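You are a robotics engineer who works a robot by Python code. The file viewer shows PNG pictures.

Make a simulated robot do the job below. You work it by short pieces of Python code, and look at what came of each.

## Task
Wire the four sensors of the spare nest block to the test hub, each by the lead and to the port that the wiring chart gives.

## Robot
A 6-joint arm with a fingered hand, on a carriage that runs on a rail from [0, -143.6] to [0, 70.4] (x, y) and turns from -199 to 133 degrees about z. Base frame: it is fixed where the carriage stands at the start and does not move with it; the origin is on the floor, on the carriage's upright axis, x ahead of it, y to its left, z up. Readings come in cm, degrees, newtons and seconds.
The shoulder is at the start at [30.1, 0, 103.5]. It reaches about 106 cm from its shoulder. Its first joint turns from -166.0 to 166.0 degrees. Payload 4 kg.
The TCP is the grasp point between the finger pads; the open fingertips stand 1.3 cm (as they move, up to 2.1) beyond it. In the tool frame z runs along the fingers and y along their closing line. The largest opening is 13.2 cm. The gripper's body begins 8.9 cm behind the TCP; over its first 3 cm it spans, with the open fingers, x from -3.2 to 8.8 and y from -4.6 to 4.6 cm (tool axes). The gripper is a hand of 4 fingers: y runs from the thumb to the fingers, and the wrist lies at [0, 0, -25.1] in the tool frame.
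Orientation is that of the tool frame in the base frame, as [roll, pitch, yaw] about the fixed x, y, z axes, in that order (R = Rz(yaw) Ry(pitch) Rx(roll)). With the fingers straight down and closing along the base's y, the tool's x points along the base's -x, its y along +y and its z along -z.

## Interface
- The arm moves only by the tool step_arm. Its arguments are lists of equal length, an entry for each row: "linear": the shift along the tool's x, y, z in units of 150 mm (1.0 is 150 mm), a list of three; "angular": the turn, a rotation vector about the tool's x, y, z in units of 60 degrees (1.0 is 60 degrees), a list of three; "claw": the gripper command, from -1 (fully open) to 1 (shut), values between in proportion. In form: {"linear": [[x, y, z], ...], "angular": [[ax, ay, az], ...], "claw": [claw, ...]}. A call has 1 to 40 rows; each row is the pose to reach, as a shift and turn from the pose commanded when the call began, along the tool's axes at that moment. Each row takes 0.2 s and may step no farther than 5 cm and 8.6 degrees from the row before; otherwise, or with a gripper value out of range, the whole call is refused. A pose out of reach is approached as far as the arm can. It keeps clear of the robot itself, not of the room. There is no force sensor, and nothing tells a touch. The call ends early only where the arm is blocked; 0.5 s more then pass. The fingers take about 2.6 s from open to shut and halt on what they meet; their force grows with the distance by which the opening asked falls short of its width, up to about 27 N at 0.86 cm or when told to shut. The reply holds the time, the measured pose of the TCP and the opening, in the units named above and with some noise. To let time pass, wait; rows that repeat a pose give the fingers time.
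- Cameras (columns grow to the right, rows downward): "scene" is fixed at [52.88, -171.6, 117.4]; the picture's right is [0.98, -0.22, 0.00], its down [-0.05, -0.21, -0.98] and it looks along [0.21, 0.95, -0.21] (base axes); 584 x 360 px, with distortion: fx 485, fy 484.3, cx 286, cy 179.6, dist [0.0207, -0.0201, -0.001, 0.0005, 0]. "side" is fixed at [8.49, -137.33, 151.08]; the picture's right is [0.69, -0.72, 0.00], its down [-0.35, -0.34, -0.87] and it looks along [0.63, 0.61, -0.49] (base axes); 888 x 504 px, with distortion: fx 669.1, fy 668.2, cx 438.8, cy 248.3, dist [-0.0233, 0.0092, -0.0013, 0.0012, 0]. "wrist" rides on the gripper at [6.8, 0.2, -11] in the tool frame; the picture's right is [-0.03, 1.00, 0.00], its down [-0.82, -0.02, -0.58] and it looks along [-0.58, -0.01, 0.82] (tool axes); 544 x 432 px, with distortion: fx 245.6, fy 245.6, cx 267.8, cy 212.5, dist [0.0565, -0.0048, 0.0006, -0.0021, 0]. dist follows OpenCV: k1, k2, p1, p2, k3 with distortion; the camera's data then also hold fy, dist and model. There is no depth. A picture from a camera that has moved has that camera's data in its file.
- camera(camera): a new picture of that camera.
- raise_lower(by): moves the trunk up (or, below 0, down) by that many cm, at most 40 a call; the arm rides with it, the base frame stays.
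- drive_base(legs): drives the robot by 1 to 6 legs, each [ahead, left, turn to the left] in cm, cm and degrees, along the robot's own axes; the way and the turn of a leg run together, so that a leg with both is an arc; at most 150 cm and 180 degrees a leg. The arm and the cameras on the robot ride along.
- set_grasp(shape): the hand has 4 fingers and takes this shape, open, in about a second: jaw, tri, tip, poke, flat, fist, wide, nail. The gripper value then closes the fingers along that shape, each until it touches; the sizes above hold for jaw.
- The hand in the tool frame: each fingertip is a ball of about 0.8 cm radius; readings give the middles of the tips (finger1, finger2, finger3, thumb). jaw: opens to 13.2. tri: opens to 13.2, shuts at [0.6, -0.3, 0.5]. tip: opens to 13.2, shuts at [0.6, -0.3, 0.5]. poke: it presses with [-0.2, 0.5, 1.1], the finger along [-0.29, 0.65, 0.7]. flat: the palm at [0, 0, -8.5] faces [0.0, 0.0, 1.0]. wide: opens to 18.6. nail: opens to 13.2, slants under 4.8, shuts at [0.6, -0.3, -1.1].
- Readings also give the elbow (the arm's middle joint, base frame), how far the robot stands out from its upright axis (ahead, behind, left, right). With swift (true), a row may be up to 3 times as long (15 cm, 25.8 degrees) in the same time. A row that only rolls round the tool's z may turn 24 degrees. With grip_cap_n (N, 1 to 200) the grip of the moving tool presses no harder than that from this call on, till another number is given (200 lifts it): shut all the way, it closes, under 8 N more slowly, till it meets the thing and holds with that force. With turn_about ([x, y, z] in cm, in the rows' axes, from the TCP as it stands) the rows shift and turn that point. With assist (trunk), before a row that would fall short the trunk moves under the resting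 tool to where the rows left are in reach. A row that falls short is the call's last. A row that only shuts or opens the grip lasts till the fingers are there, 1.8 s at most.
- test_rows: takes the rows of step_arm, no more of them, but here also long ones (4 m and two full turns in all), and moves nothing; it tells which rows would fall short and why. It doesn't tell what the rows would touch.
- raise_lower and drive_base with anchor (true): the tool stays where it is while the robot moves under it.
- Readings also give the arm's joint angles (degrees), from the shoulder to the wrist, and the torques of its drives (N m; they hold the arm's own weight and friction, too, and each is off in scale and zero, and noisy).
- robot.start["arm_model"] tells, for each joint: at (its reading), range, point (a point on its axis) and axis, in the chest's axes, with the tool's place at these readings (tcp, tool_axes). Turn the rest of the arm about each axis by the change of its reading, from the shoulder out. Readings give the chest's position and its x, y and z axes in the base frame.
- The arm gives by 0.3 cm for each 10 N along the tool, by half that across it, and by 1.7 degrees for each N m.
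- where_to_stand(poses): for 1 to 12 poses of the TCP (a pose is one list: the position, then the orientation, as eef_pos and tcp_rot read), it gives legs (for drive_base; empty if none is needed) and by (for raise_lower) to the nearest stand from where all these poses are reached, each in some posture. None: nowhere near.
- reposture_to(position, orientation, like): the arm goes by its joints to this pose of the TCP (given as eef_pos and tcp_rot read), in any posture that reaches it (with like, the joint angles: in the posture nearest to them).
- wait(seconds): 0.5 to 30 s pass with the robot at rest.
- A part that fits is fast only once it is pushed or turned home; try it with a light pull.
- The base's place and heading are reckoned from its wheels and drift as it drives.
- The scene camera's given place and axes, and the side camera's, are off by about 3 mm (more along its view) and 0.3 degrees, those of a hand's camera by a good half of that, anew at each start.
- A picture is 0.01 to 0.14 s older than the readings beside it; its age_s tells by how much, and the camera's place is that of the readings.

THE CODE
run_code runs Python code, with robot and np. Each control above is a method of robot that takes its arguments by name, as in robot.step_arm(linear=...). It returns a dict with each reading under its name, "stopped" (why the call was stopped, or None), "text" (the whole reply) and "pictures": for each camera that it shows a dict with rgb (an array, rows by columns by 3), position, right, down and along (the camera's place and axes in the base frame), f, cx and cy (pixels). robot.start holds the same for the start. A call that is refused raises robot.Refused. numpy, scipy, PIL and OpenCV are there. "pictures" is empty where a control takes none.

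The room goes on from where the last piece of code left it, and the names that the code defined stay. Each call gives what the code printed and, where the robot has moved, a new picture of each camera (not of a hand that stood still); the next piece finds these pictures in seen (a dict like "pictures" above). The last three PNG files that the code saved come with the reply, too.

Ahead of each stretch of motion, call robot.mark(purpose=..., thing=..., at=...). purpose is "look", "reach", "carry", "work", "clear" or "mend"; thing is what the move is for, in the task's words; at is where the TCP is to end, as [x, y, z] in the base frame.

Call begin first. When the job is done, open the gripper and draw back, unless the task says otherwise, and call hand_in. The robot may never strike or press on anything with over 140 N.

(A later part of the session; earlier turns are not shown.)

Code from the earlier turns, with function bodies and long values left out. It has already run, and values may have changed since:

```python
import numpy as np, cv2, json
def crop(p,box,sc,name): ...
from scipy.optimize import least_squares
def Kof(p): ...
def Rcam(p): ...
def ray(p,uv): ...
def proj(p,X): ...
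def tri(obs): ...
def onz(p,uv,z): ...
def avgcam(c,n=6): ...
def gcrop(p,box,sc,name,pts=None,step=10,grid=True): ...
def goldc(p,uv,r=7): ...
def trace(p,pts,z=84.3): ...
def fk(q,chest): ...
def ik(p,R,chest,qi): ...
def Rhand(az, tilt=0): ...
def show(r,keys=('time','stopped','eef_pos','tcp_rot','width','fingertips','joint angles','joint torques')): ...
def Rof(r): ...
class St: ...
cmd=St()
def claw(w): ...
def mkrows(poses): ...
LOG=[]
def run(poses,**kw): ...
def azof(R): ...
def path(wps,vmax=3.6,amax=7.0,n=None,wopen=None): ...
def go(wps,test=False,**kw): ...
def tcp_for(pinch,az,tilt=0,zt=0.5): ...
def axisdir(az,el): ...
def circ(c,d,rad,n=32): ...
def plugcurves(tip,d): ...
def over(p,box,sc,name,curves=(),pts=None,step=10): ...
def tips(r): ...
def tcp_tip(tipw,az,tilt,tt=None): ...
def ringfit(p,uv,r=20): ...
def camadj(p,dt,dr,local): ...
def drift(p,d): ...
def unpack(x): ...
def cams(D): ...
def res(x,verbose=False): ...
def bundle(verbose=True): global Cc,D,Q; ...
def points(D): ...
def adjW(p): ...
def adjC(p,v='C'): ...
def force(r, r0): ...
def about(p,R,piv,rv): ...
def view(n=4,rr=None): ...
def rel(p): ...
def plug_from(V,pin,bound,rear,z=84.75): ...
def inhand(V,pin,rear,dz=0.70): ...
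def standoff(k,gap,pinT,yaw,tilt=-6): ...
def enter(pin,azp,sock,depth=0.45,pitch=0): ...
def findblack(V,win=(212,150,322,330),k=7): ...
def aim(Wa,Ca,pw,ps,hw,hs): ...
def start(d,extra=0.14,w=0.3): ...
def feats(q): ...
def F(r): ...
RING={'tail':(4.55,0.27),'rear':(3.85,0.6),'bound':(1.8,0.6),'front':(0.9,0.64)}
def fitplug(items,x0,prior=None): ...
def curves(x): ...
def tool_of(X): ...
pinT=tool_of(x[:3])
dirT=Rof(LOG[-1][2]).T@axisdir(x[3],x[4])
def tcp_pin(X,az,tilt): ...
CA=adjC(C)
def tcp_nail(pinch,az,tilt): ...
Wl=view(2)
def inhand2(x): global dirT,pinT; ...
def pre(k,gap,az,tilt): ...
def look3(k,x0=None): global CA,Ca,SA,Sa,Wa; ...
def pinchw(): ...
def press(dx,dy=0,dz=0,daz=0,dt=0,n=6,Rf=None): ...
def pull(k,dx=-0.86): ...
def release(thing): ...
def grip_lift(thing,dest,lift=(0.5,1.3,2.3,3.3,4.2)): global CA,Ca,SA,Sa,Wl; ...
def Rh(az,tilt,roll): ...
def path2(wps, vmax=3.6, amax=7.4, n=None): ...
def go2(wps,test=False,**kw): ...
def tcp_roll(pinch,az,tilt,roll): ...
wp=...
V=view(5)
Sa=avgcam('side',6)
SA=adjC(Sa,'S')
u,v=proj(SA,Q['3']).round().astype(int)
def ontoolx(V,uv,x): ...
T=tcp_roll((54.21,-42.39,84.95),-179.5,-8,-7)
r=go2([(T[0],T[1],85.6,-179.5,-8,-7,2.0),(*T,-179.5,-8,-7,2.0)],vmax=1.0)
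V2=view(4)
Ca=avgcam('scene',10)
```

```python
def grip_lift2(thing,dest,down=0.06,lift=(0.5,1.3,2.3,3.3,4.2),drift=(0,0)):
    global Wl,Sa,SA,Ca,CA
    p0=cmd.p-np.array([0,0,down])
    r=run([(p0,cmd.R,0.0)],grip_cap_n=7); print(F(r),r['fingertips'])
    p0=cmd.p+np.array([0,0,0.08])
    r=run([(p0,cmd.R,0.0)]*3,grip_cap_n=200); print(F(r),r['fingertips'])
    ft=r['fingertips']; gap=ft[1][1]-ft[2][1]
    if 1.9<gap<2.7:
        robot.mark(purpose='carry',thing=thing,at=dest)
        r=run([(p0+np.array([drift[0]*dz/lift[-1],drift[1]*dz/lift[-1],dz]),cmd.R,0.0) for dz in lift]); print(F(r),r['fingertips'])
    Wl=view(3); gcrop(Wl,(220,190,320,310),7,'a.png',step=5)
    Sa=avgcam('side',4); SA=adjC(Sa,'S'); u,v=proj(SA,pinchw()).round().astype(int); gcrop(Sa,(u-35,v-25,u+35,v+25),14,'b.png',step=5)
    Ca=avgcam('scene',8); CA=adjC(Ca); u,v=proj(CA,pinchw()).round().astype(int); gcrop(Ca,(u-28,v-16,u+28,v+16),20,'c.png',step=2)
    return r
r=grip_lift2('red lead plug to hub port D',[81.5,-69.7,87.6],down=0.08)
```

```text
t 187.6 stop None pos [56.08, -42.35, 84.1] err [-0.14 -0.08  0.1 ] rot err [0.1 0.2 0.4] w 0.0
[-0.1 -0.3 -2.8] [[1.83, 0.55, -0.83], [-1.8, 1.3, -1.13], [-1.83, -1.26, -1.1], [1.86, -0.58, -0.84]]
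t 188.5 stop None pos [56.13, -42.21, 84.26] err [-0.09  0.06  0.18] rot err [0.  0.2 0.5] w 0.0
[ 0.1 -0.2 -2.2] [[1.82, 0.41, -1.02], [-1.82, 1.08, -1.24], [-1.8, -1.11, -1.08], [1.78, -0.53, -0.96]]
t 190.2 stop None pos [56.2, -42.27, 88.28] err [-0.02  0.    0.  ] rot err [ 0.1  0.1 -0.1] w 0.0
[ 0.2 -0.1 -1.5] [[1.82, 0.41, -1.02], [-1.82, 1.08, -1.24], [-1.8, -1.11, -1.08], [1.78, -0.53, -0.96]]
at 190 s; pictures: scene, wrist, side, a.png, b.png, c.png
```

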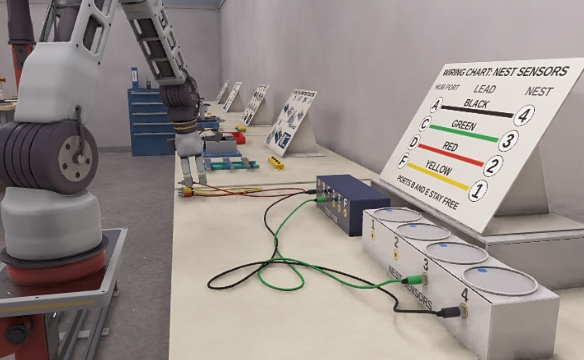

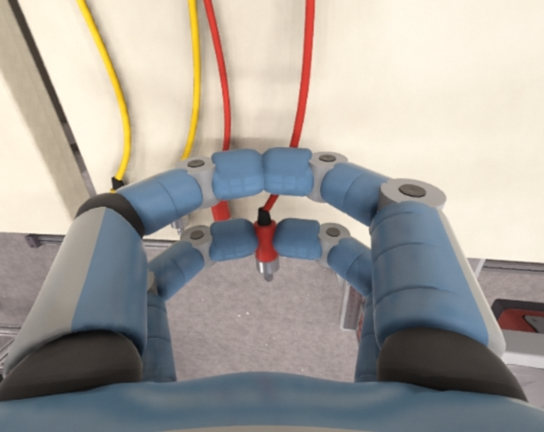

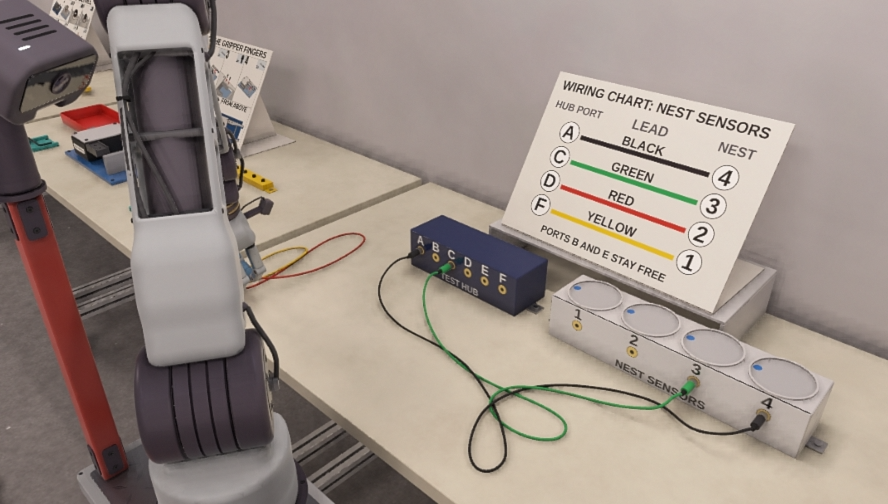

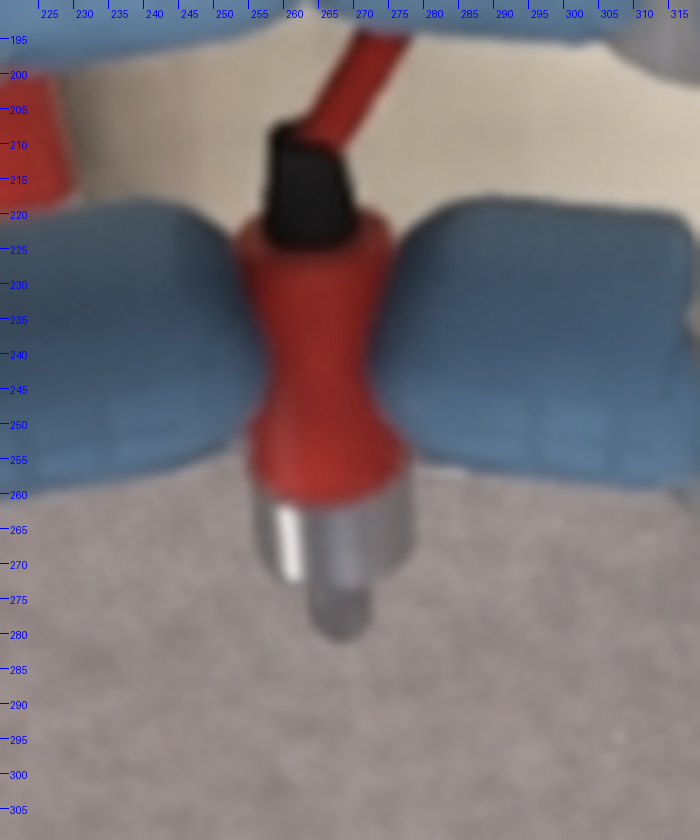

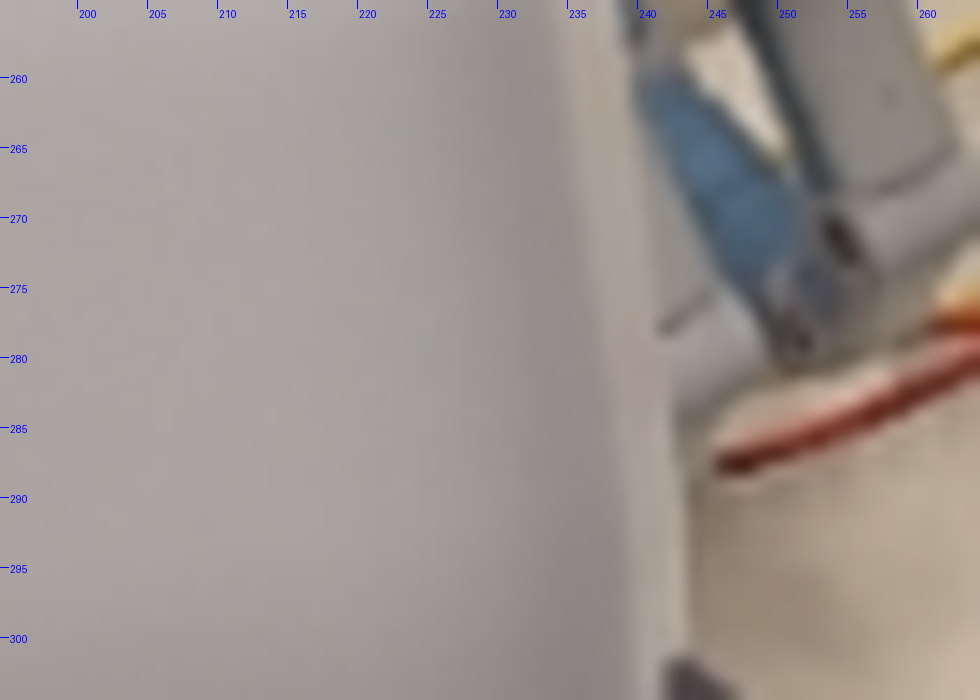

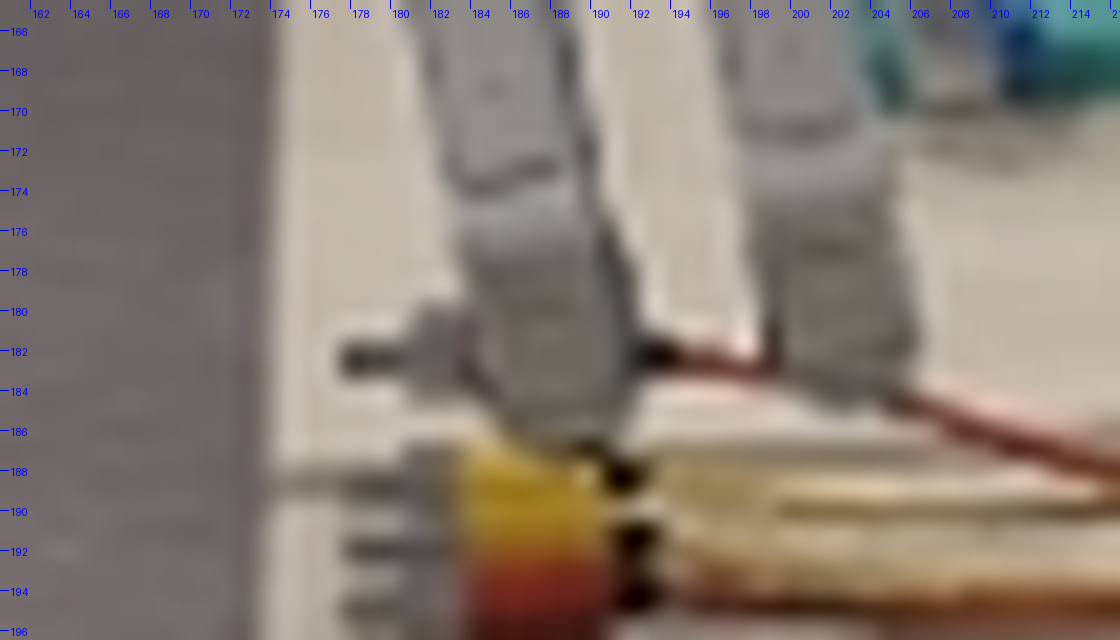

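```python
print(RING)
pinT_g,dirT_g=pinT.copy(),dirT.copy()
x=fitplug([(Wl,'pin',(268,277.2),.5),(Wl,'tailc',(263,209.2),.7),(CA,'pin',(178.4,182.5),.3),(CA,'tailc',(194,182.2),.4)],np.array([51.6,-42.5,89.1,-176,0.]))
inhand2(x); print(pinT_g,dirT_g,dirT)
import time
```

```text
{'tail': (4.55, 0.27), 'rear': (3.85, 0.6), 'bound': (1.8, 0.6), 'front': (0.9, 0.64)}
pin [ 51.45 -42.45  89.29] az -177.6 pitch 1.3 res [ 0.   0.1  0.  -0.4 -1.4  0.2  1.1 -0.6]
pinT [-4.52  0.03 -1.6 ] yaw/pitch for an upright hand [1.8 9.4] axis at pinch [-1.8  -0.06 -1.15] s 2.99
[-4.51309532  0.19201758 -1.85391084] [-0.98317055  0.10860371 -0.14690441] [-0.98615679  0.03165049 -0.16276678]
at 190 s; pictures: none, as the robot has not moved
```

```python
def pre2(k,gap,roll,yaw=0.,pitch=1.2):
    def f(a):
        d=Rh(a[0],a[1],roll)@dirT; return np.degrees([np.arctan2(d[1],d[0]),np.arcsin(d[2])])-[yaw,pitch]
    a=least_squares(f,[0,-8.]).x; X=Q[k]+[-.24-gap,0,0]
    G=X-Rh(a[0],a[1],roll)@pinT-np.array([-0.08,0,0.05]); return G,a[0],a[1],np.r_[X,yaw,pitch]
G,az,tl,x0=pre2('D',0.7,19,-0.5,1.4); print(G,az,tl)
wp=[(57.5,-46,91.3,-163,-8,-4,0),(64,-57.5,93.2,-95,-8,5,0),(74,-67.5,92,-18,-8,16,0),(G[0]-1.6,G[1],G[2]+0.35,az,tl,19,0),(*G,az,tl,19,0)]
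t=go2(wp,test=True,vmax=2.4)
if 'every row is in reach' in t['text']:
    r=go2(wp,vmax=2.4); r0=r; print(F(r),r['fingertips'],r['joint angles'])
    look3('D',x0)
```

```text
[ 80.34373615 -69.27727225  87.84643346] -1.9364995210483338 -8.515699303113031
28 every row is in reach
fingertips at the last pose, as now bent (base frame): [[78.7, -69.3, 89.3], [82.3, -68.7, 89.2], [82.2, -70.8, 88.3], [78.6, -70.2, 89.0]]
t 196.3 stop None pos [80.26, -69.41, 88.0] err [-0.08 -0.13  0.15] rot err [-0.1  0.1  0.1] w 0.0
[0.2 1.1 0.1] [[1.82, 0.41, -1.02], [-1.81, 1.0, -1.2], [-1.72, -1.09, -1.14], [1.78, -0.53, -0.96]] [-5.5, 32.6, 0.0, 106.0, 25.7, 50.9, -102.1]
predicted in wrist: pin [268.1 277.2] socket [269.  289.6]
at 196 s; pictures: scene, wrist, side, a.png, b.png, c.png
```

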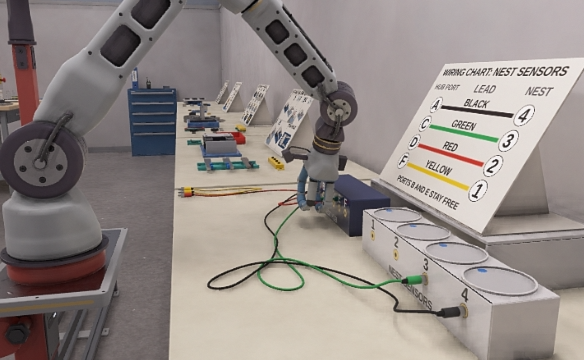

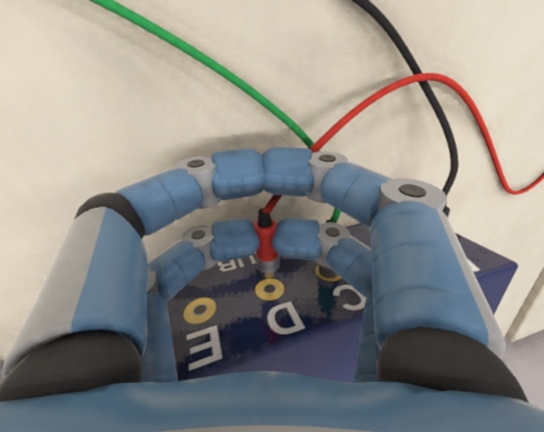

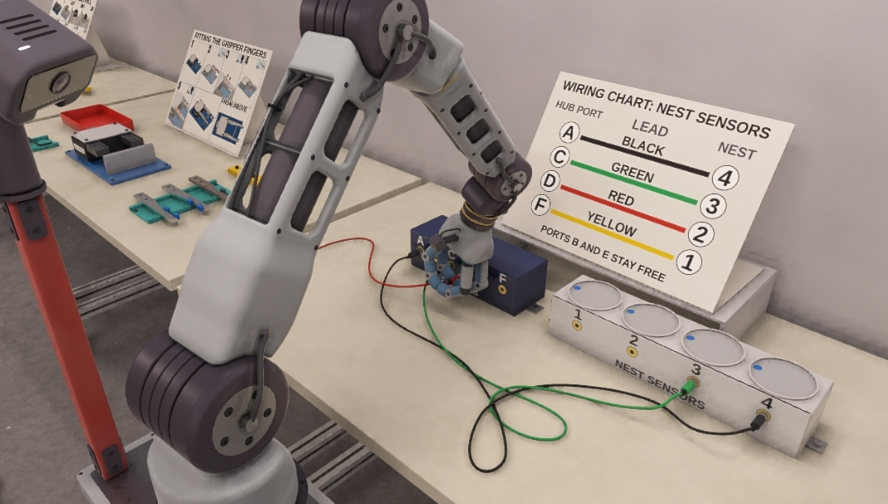

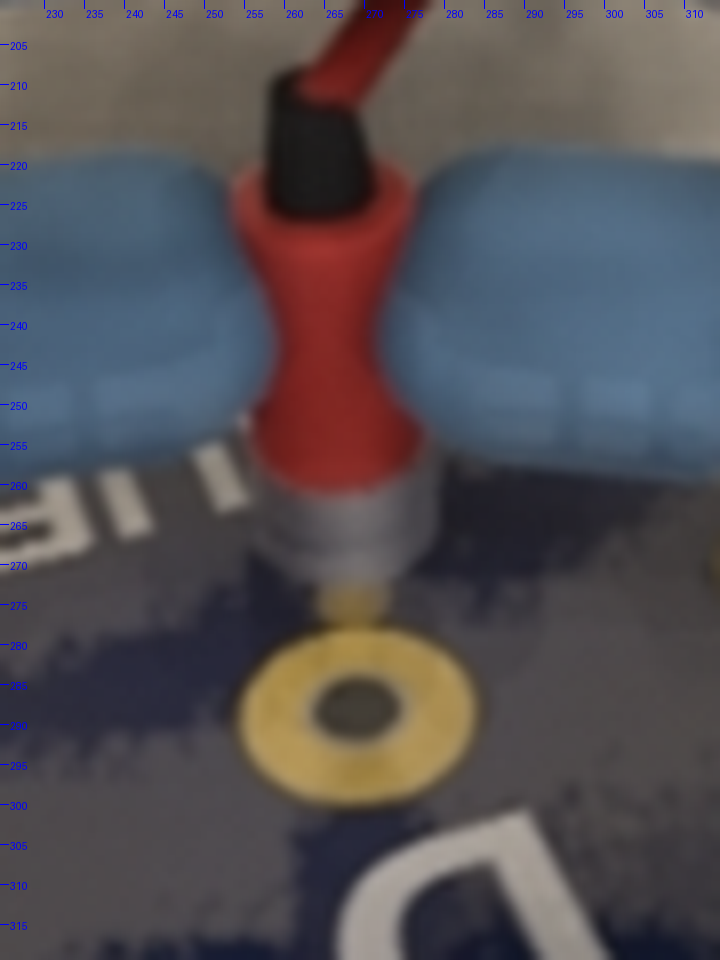

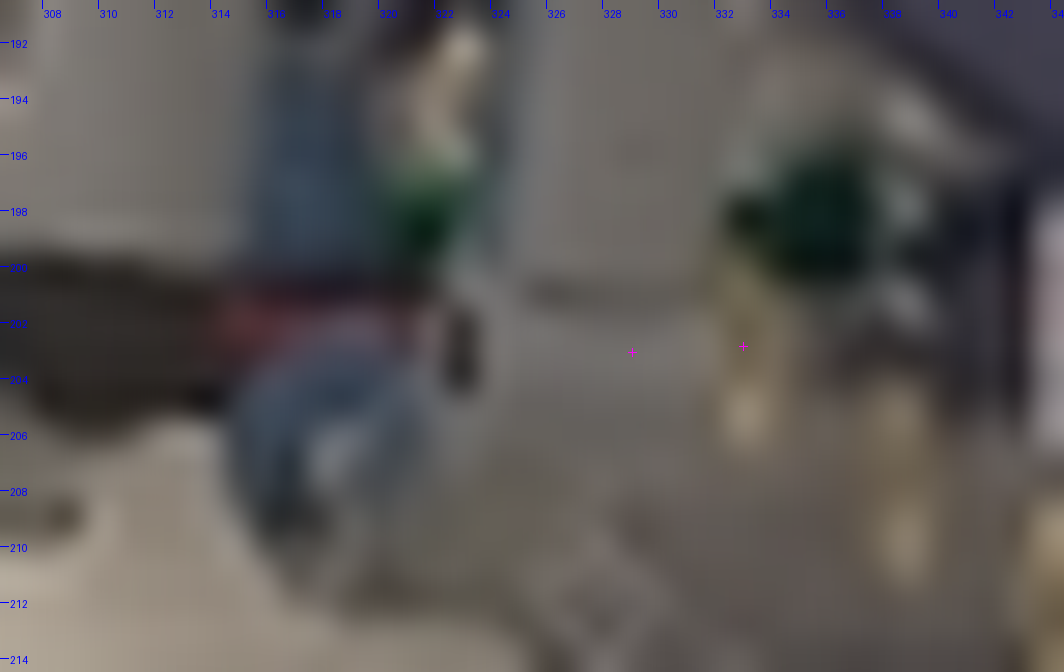

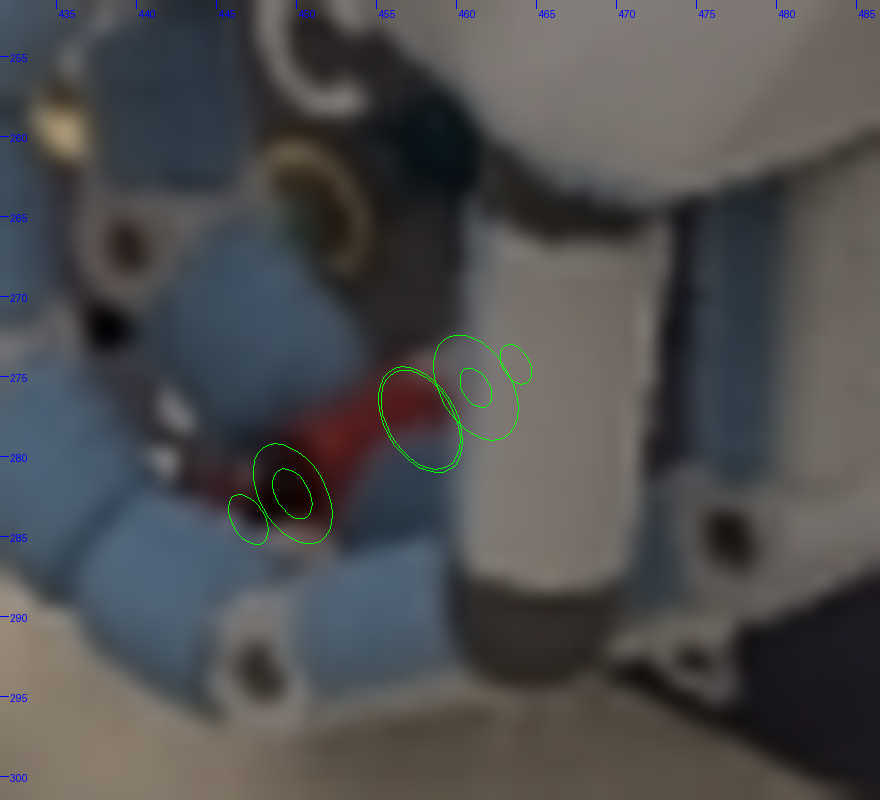

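```python
Ca=avgcam('scene',24); CA=adjC(Ca); Sa=avgcam('side',16); SA=adjC(Sa,'S'); Wa=view(10)
def enh(p,g=2.2,o=10):
    q=dict(p); q['rgb']=np.clip((p['rgb'].astype(float)-o)*g,0,255).astype(np.uint8); return q
over(enh(CA,1.8),(306,194,336,212),36,'a.png',curves(x0),step=2)
over(enh(SA),(440,266,470,292),34,'b.png',curves(x0),step=2)
over(enh(Wa,1.9),(240,200,300,305),10,'c.png',curves(x0),step=5)
print(proj(CA,x0[:3]-axisdir(x0[3],x0[4])*4.31),proj(SA,x0[:3]-axisdir(x0[3],x0[4])*4.31))
np.set_printoptions(linewidth=200)
im=Ca['rgb'].astype(int); print('R-G rows 198..206, cols 312..323'); print((im[198:207,312:324,0]-im[198:207,312:324,1])); print(im[200:209,309:317].mean(2).round())
```

```text
[310.6963224 204.6031586] [447.01412752 283.97534654]
R-G rows 198..206, cols 312..323
[[  4   4   2  -3 -10 -14 -14 -15 -18 -24 -26 -21]
 [  4   3   1  -3  -9 -12 -12 -12 -14 -18 -19 -14]
 [  4   4   4   2  -1  -2  -3  -4  -6  -8  -7  -5]
 [  4   5   9  14  16  13  10   8   8   7   4   2]
 [  4   8  15  26  29  22  15  12  13  14  10   6]
 [  5   7  14  20  20  12   3   1   3   7   7   4]
 [  5   5   6   6   2  -4  -9 -10  -7  -3   1   2]
 [  5   5   2  -4  -9 -11 -11 -10  -9  -7  -2   2]
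 [  7   6   2  -5 -11 -10  -7  -7  -8  -6  -2   2]]
[[ 43.  53.  52.  66.  74.  74.  61.  53.]
 [ 42.  42.  39.  38.  38.  43.  51.  41.]
 [ 46.  46.  45.  43.  42.  45.  59.  59.]
 [ 44.  44.  43.  42.  42.  44.  48.  60.]
 [ 42.  41.  39.  40.  40.  40.  49.  75.]
 [ 38.  37.  38.  44.  44.  31.  59.  76.]
 [ 66.  62.  75. 109. 128. 111.  68.  71.]
 [105. 114. 122. 128. 132. 124.  73.  66.]
 [109. 130. 130. 130. 132. 128.  82.  59.]]
at 196 s; pictures: a.png, b.png, c.png
```

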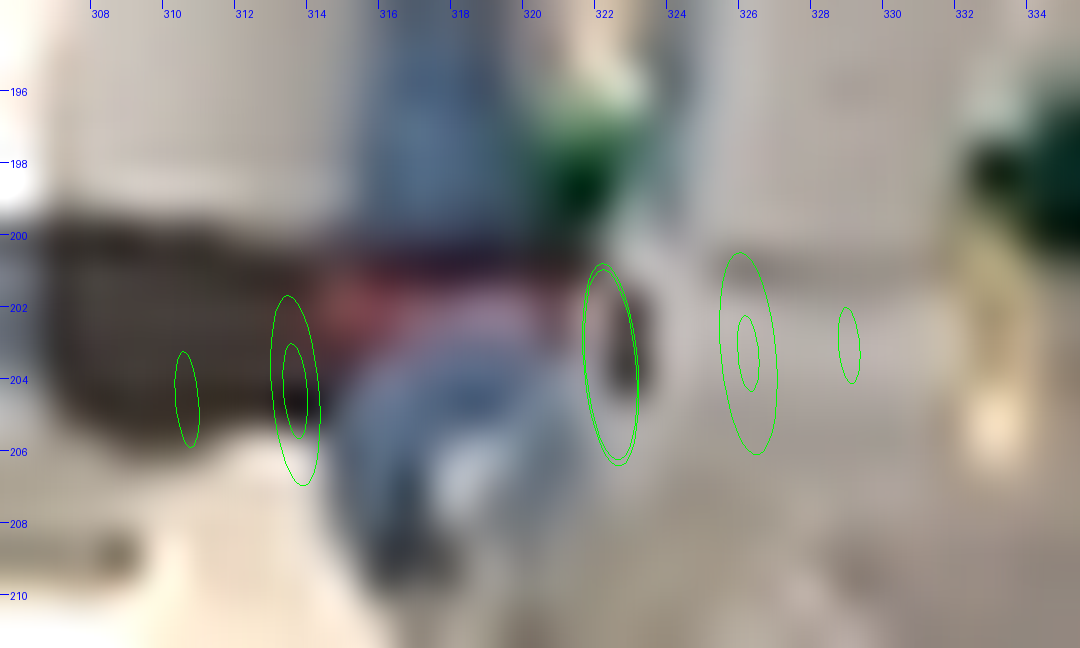

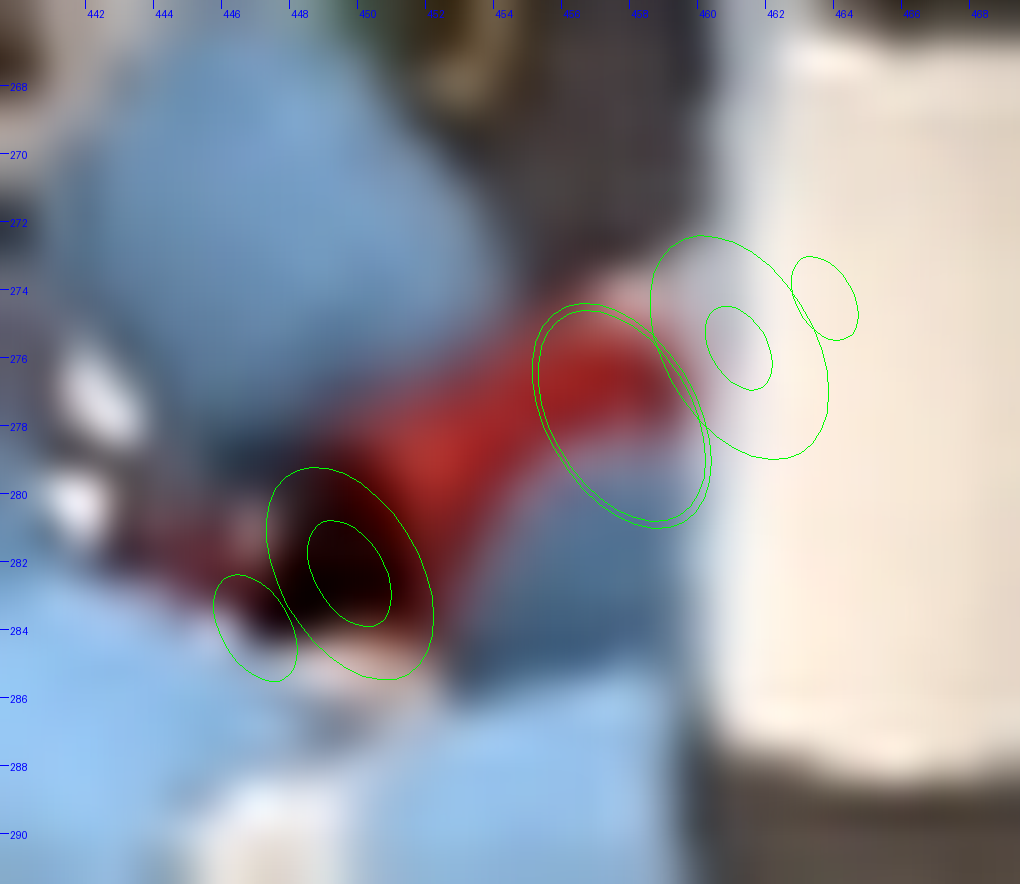

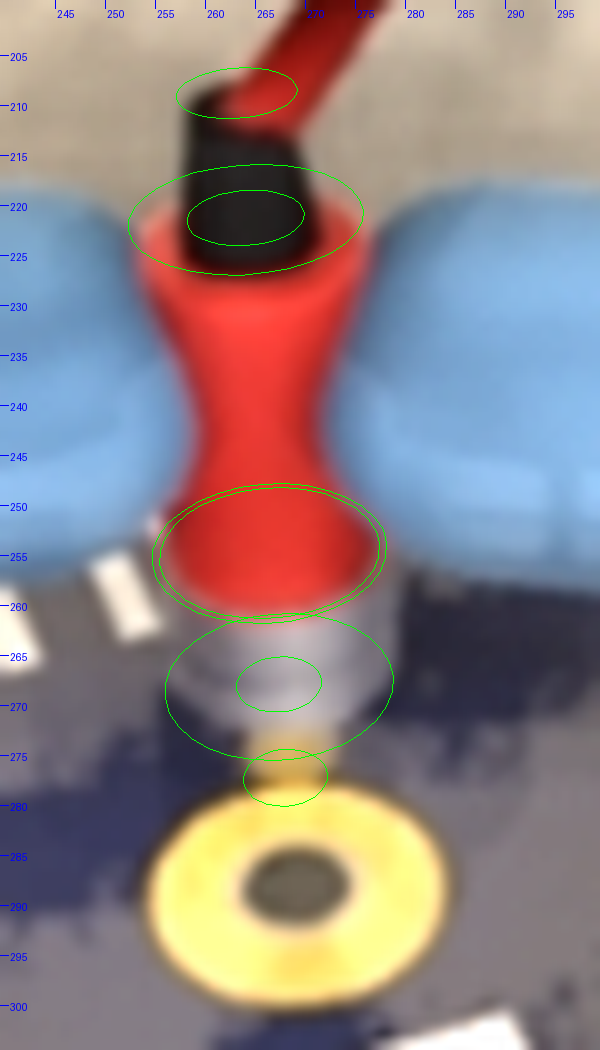

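```python
W2=dict(Wa)
def fo(s):
    W2['position']=Wa['position']+s; return np.r_[(proj(W2,Q['D'])-(269.1,288.2))/0.3,(s-np.array([0,-.05,.08]))/np.array([.05,.07,.08])]
s=least_squares(fo,[0,0,0.]).x; print(s); W2['position']=Wa['position']+s
x=fitplug([(W2,'pin',(268.4,275.6),.7),(W2,'tailc',(263.8,210.8),.7),(W2,'bound',(266.5,261.2),.5),(W2,'rear',(264.5,229),.7),(CA,'rear',(313.8,200.9),.4),(CA,'bound',(322,200.8),.4),(CA,'tail',(311.5,205.4),.6),(SA,'tailc',(447.3,283.1),.5),(SA,'bound',(457.5,274.4),.5)],x0)
print(Q['D']-x[:3])
over(enh(CA,1.8),(306,194,336,212),36,'a.png',curves(x),step=2)
over(enh(SA),(440,266,470,292),34,'b.png',curves(x),step=2)
over(enh(W2,1.9),(240,200,300,305),10,'c.png',curves(x),step=5)
```

```text
[ 0.00596923 -0.04375548  0.09780246]
pin [ 85.   -69.66  88.7 ] az 0.8 pitch -2.2 res [ 0.3 -0.2 -0.  -0.7  0.6  0.2  0.4  0.9  1.1  0.2 -0.2  0.1]
[ 0.89815322 -0.04567347  0.06920379]
at 196 s; pictures: a.png, b.png, c.png
```

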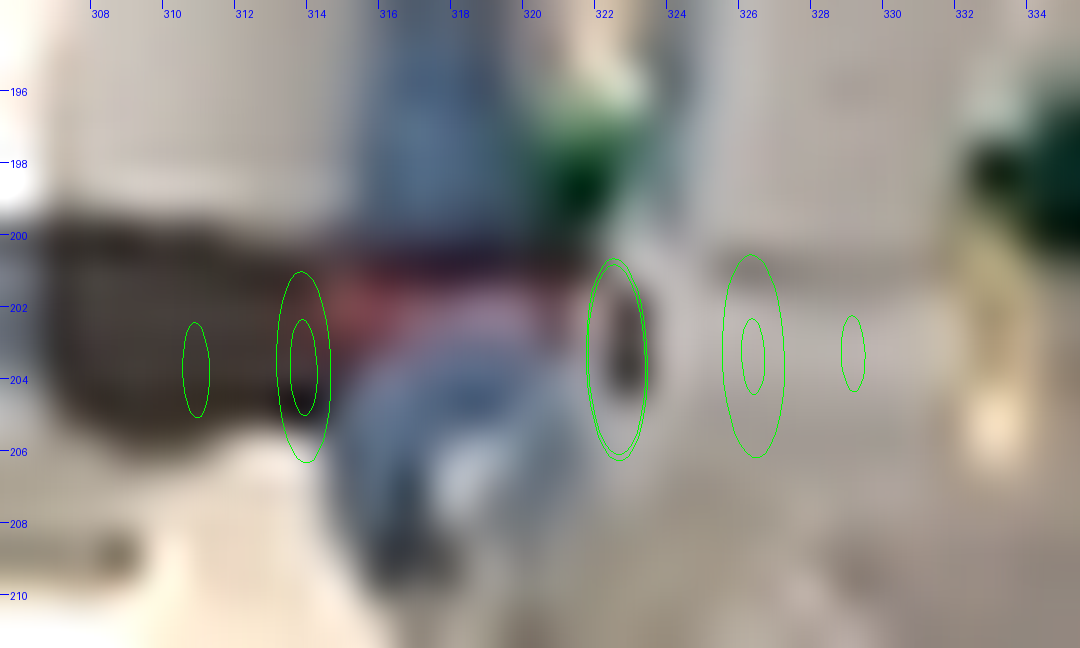

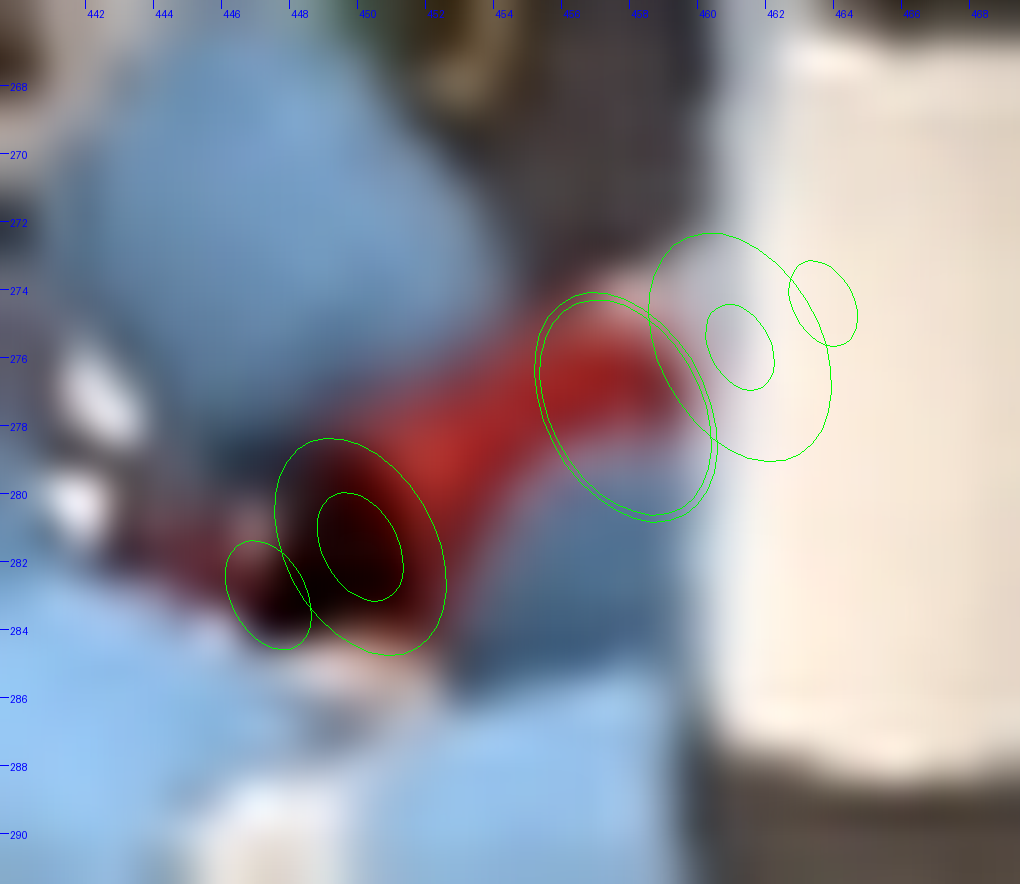

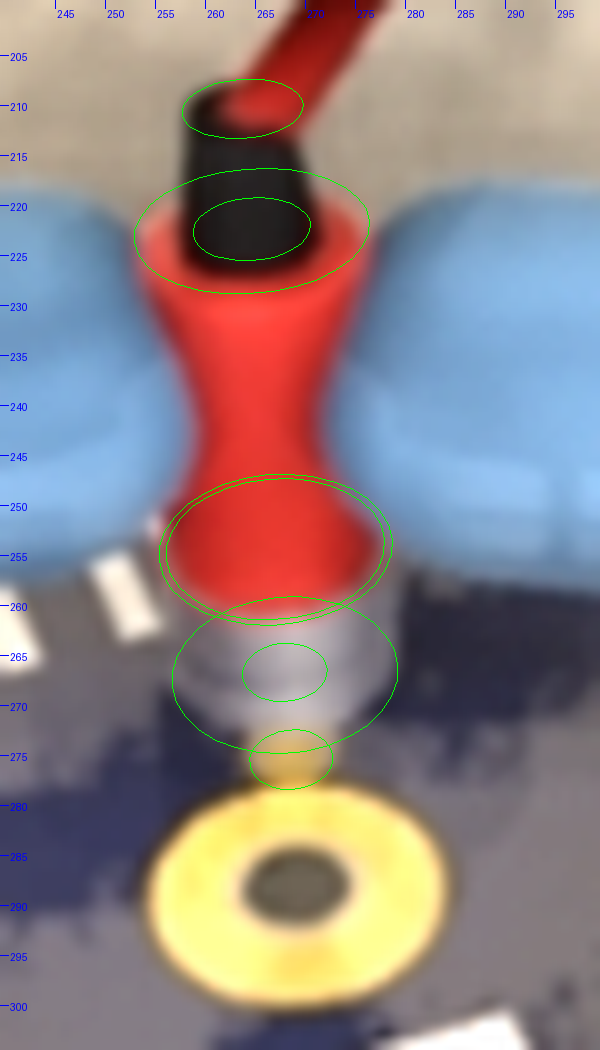

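```python
def start2(pin,d,dt=0.,daz=0.,extra=0.32):
    p0=cmd.p.copy(); R0=cmd.R.copy(); L=d[0]+extra; P_=[]
    for f,g in zip((.2,.5,.8,1),(.6,1,1,1)):
        R=Rh(cmd.az+daz*g,cmd.tilt+dt*g,cmd.roll); P_.append((pin+R@(R0.T@(p0-pin))+np.array([L*f,d[1]*g,d[2]*g]),R,0.0))
    r=run(P_); cmd.az+=daz; cmd.tilt+=dt; print('F',force(r,r0),F(r),r['fingertips']); return r
robot.mark(purpose='work',thing='red lead plug into hub port D',at=[float(v) for v in (cmd.p+[2.2,0,0]).round(1)])
r=start2(x[:3],np.array([0.9,-0.045,0.07]),dt=2.2)
look3('D')
```

```text
t 197.4 stop None pos [81.31, -69.29, 87.83] err [-0.29 -0.02  0.08] rot err [-0.   0.2 -0. ] w 0.0
F [ 4.2  1.4 -0.7] [ 4.3  2.5 -0.6] [[1.82, 0.41, -1.02], [-1.81, 1.0, -1.2], [-1.72, -1.09, -1.14], [1.78, -0.53, -0.96]]
at 197 s; pictures: scene, wrist, side, a.png, b.png, c.png
```

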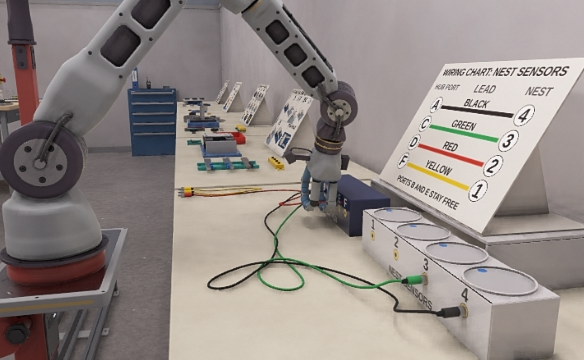

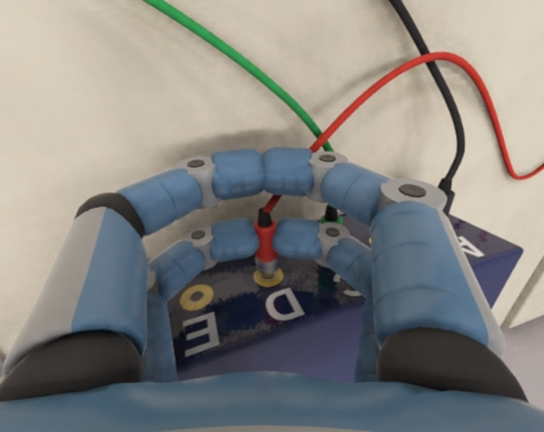

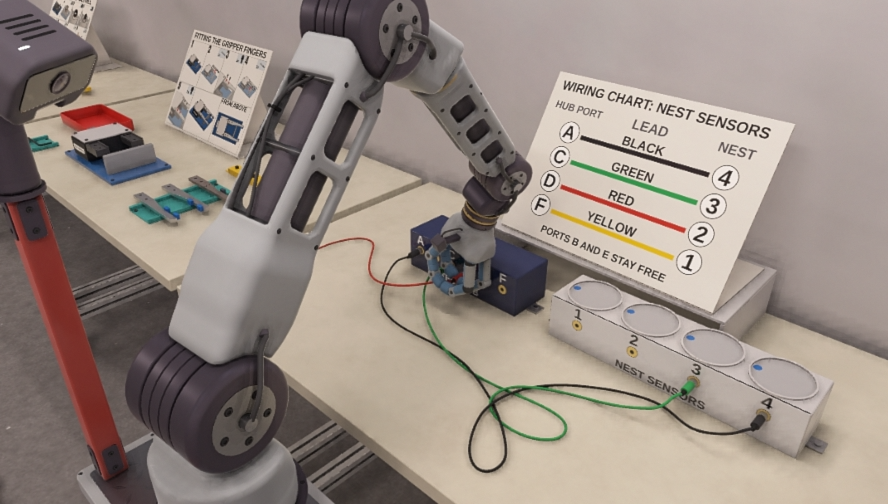

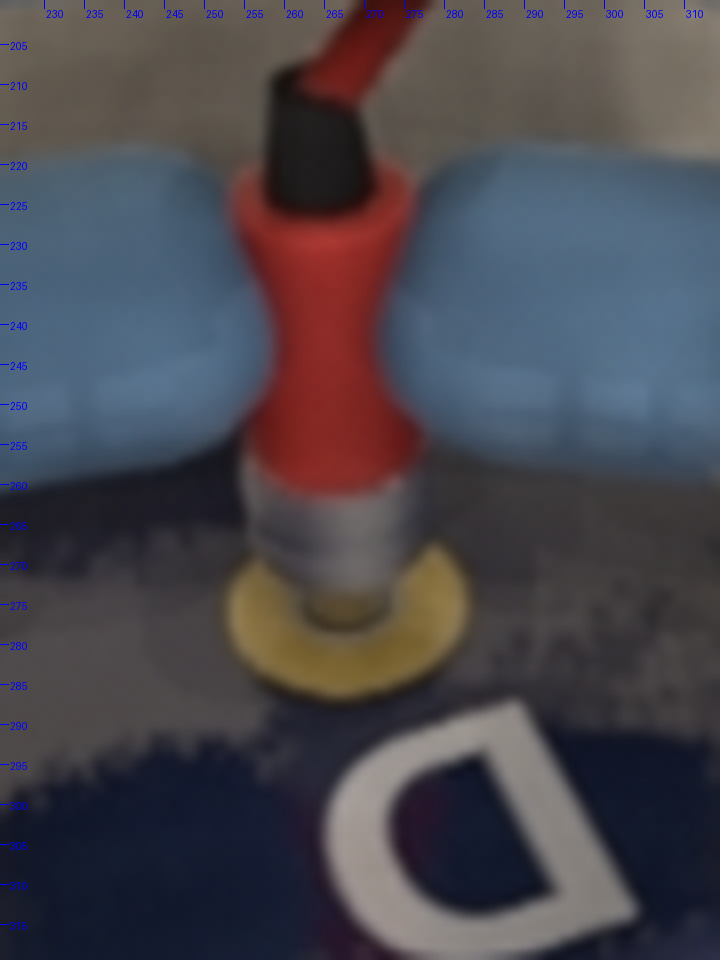

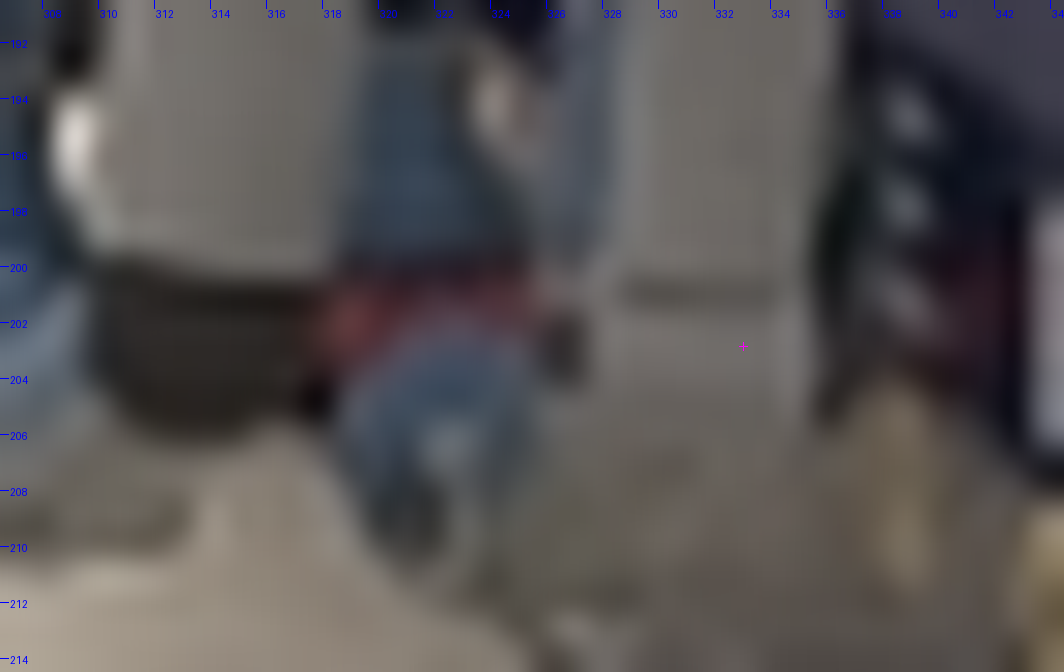

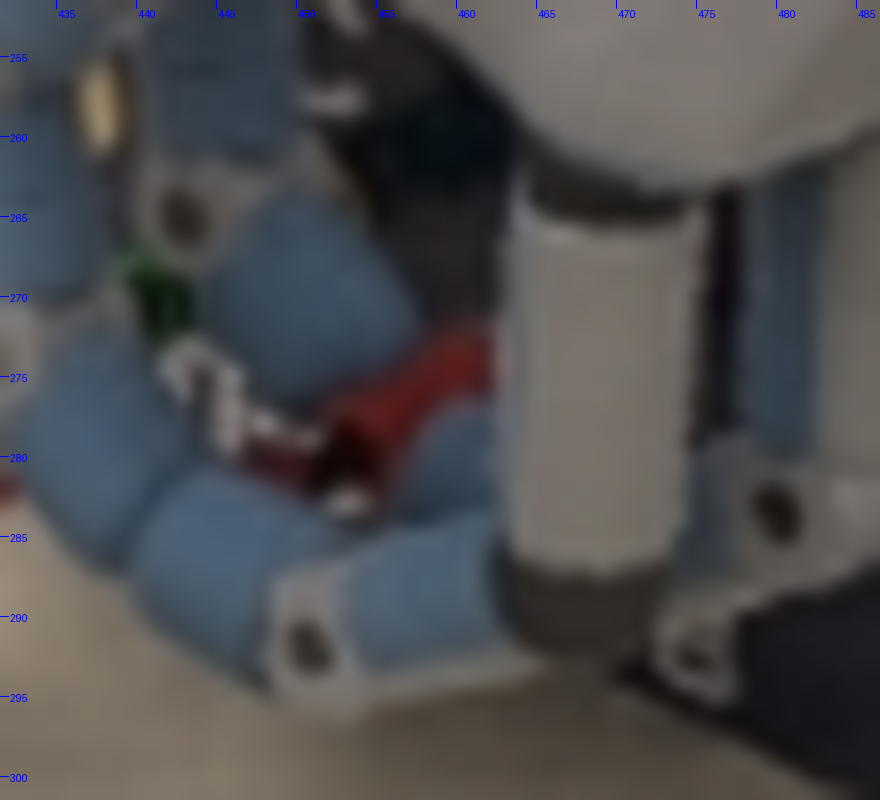

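```python
r=press(1.12,-0.02,0.08,0,0); print(force(r,r0))
look3('D')
```

```text
t 198.9 stop None pos [82.12, -69.32, 87.91] err [-0.6  -0.03  0.08] rot err [0.1 0.3 0.2] w 0.0
F [12.3  2.9 -1.3] [[1.82, 0.41, -1.02], [-1.81, 1.0, -1.2], [-1.81, -1.08, -1.29], [1.78, -0.53, -0.96]]
[12.2  1.7 -1.1]
at 199 s; pictures: scene, wrist, side, a.png, b.png, c.png
```

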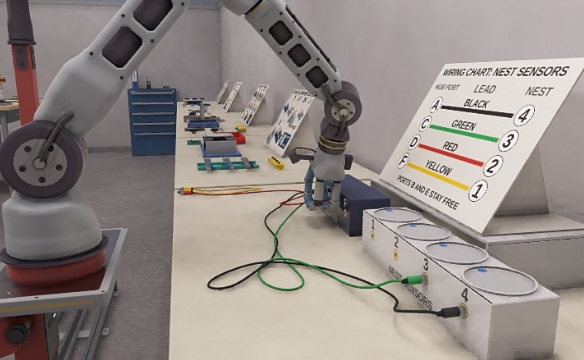

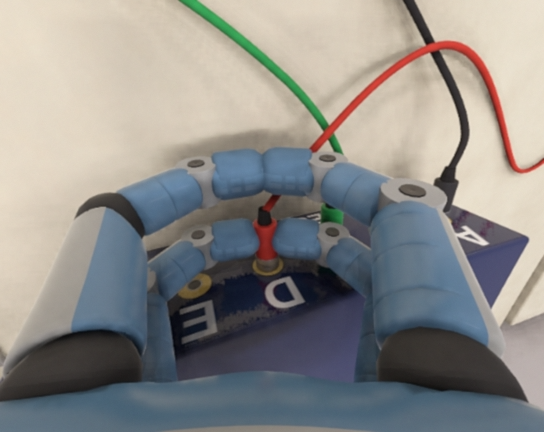

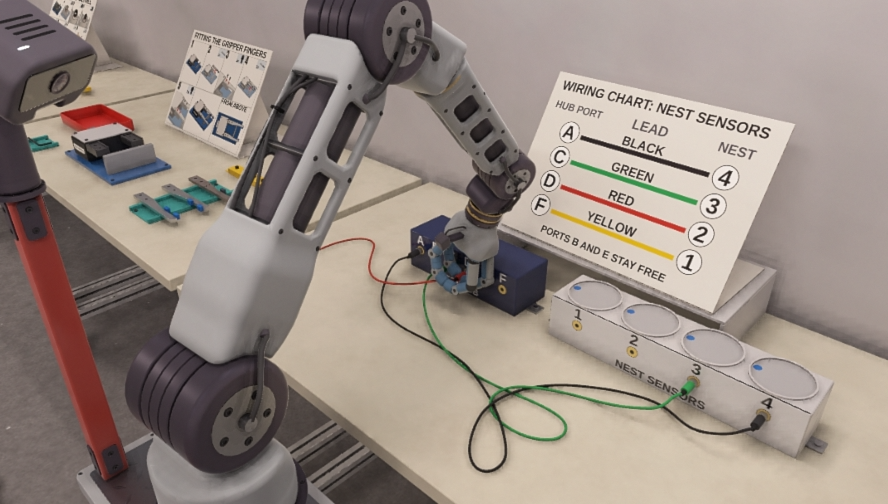

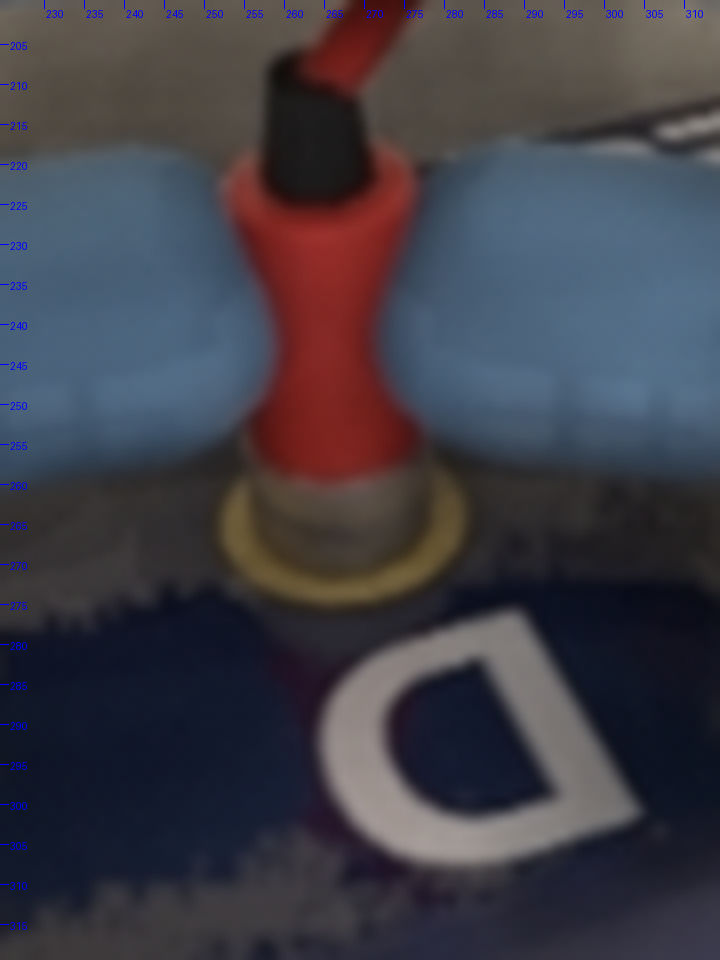

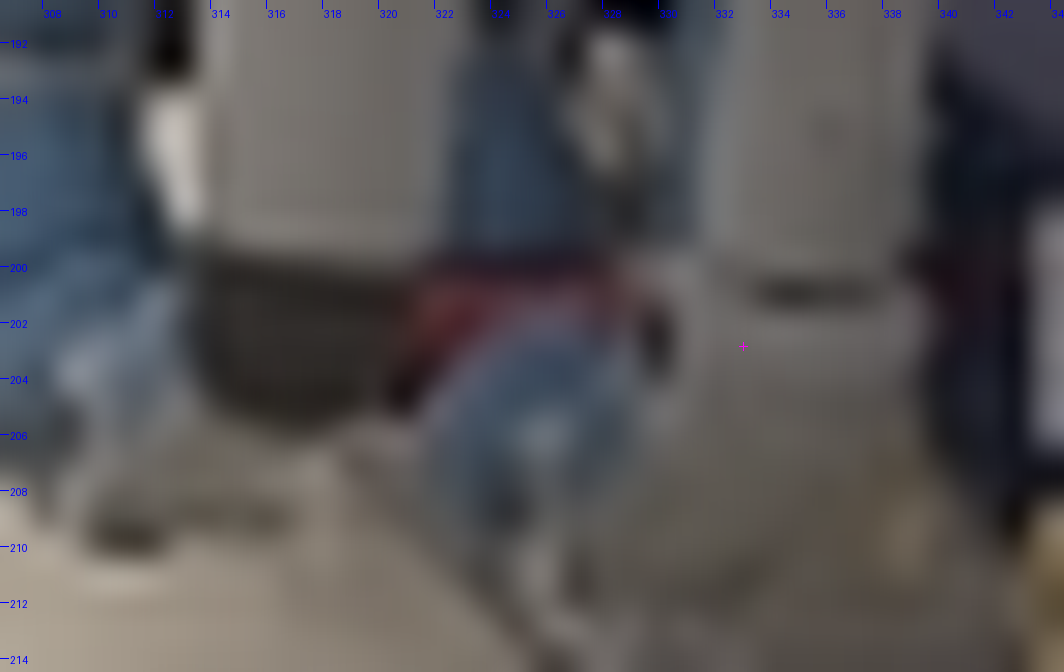

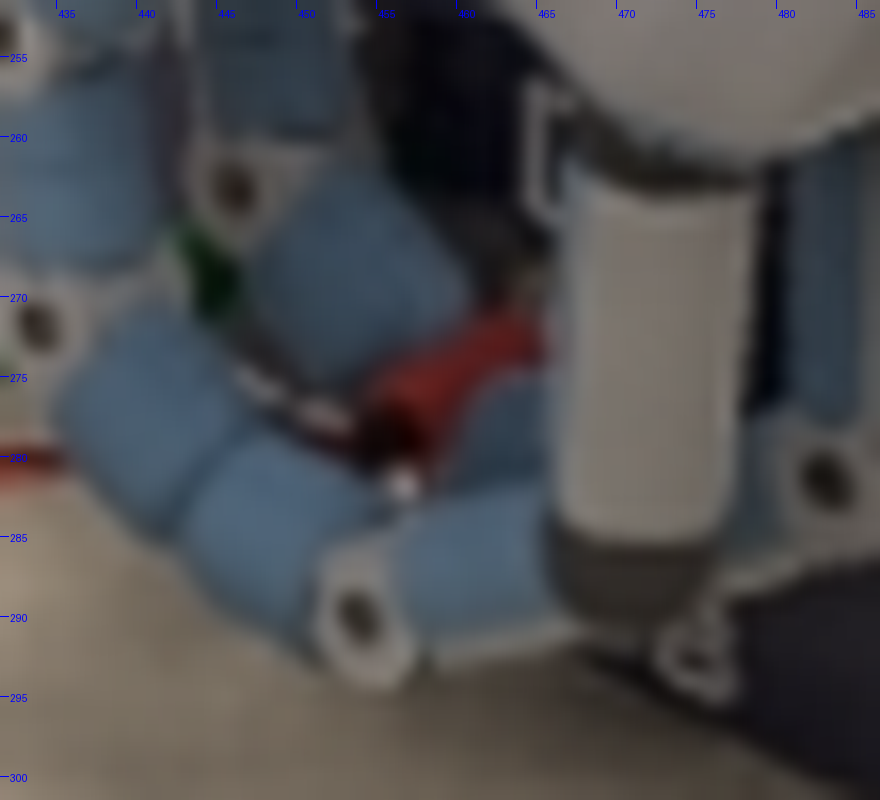

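```python
f=pull('red lead plug in hub port D',dx=-0.92); print(force(LOG[-1][2],r0))
Wa=view(4); gcrop(Wa,(225,200,315,320),8,'a.png',step=5)
Ca=avgcam('scene',12); gcrop(Ca,(165,170,335,215),9,'b.png')
```

```text
t 200.2 stop None pos [82.06, -69.27, 88.01] err [0.26 0.02 0.18] rot err [-0.  -0.2 -0.2] w 0.0
pull F [-6.1  0.6  0.5]
[-6.1 -0.6  0.5]
at 204 s; pictures: scene, wrist, side, a.png, b.png
```

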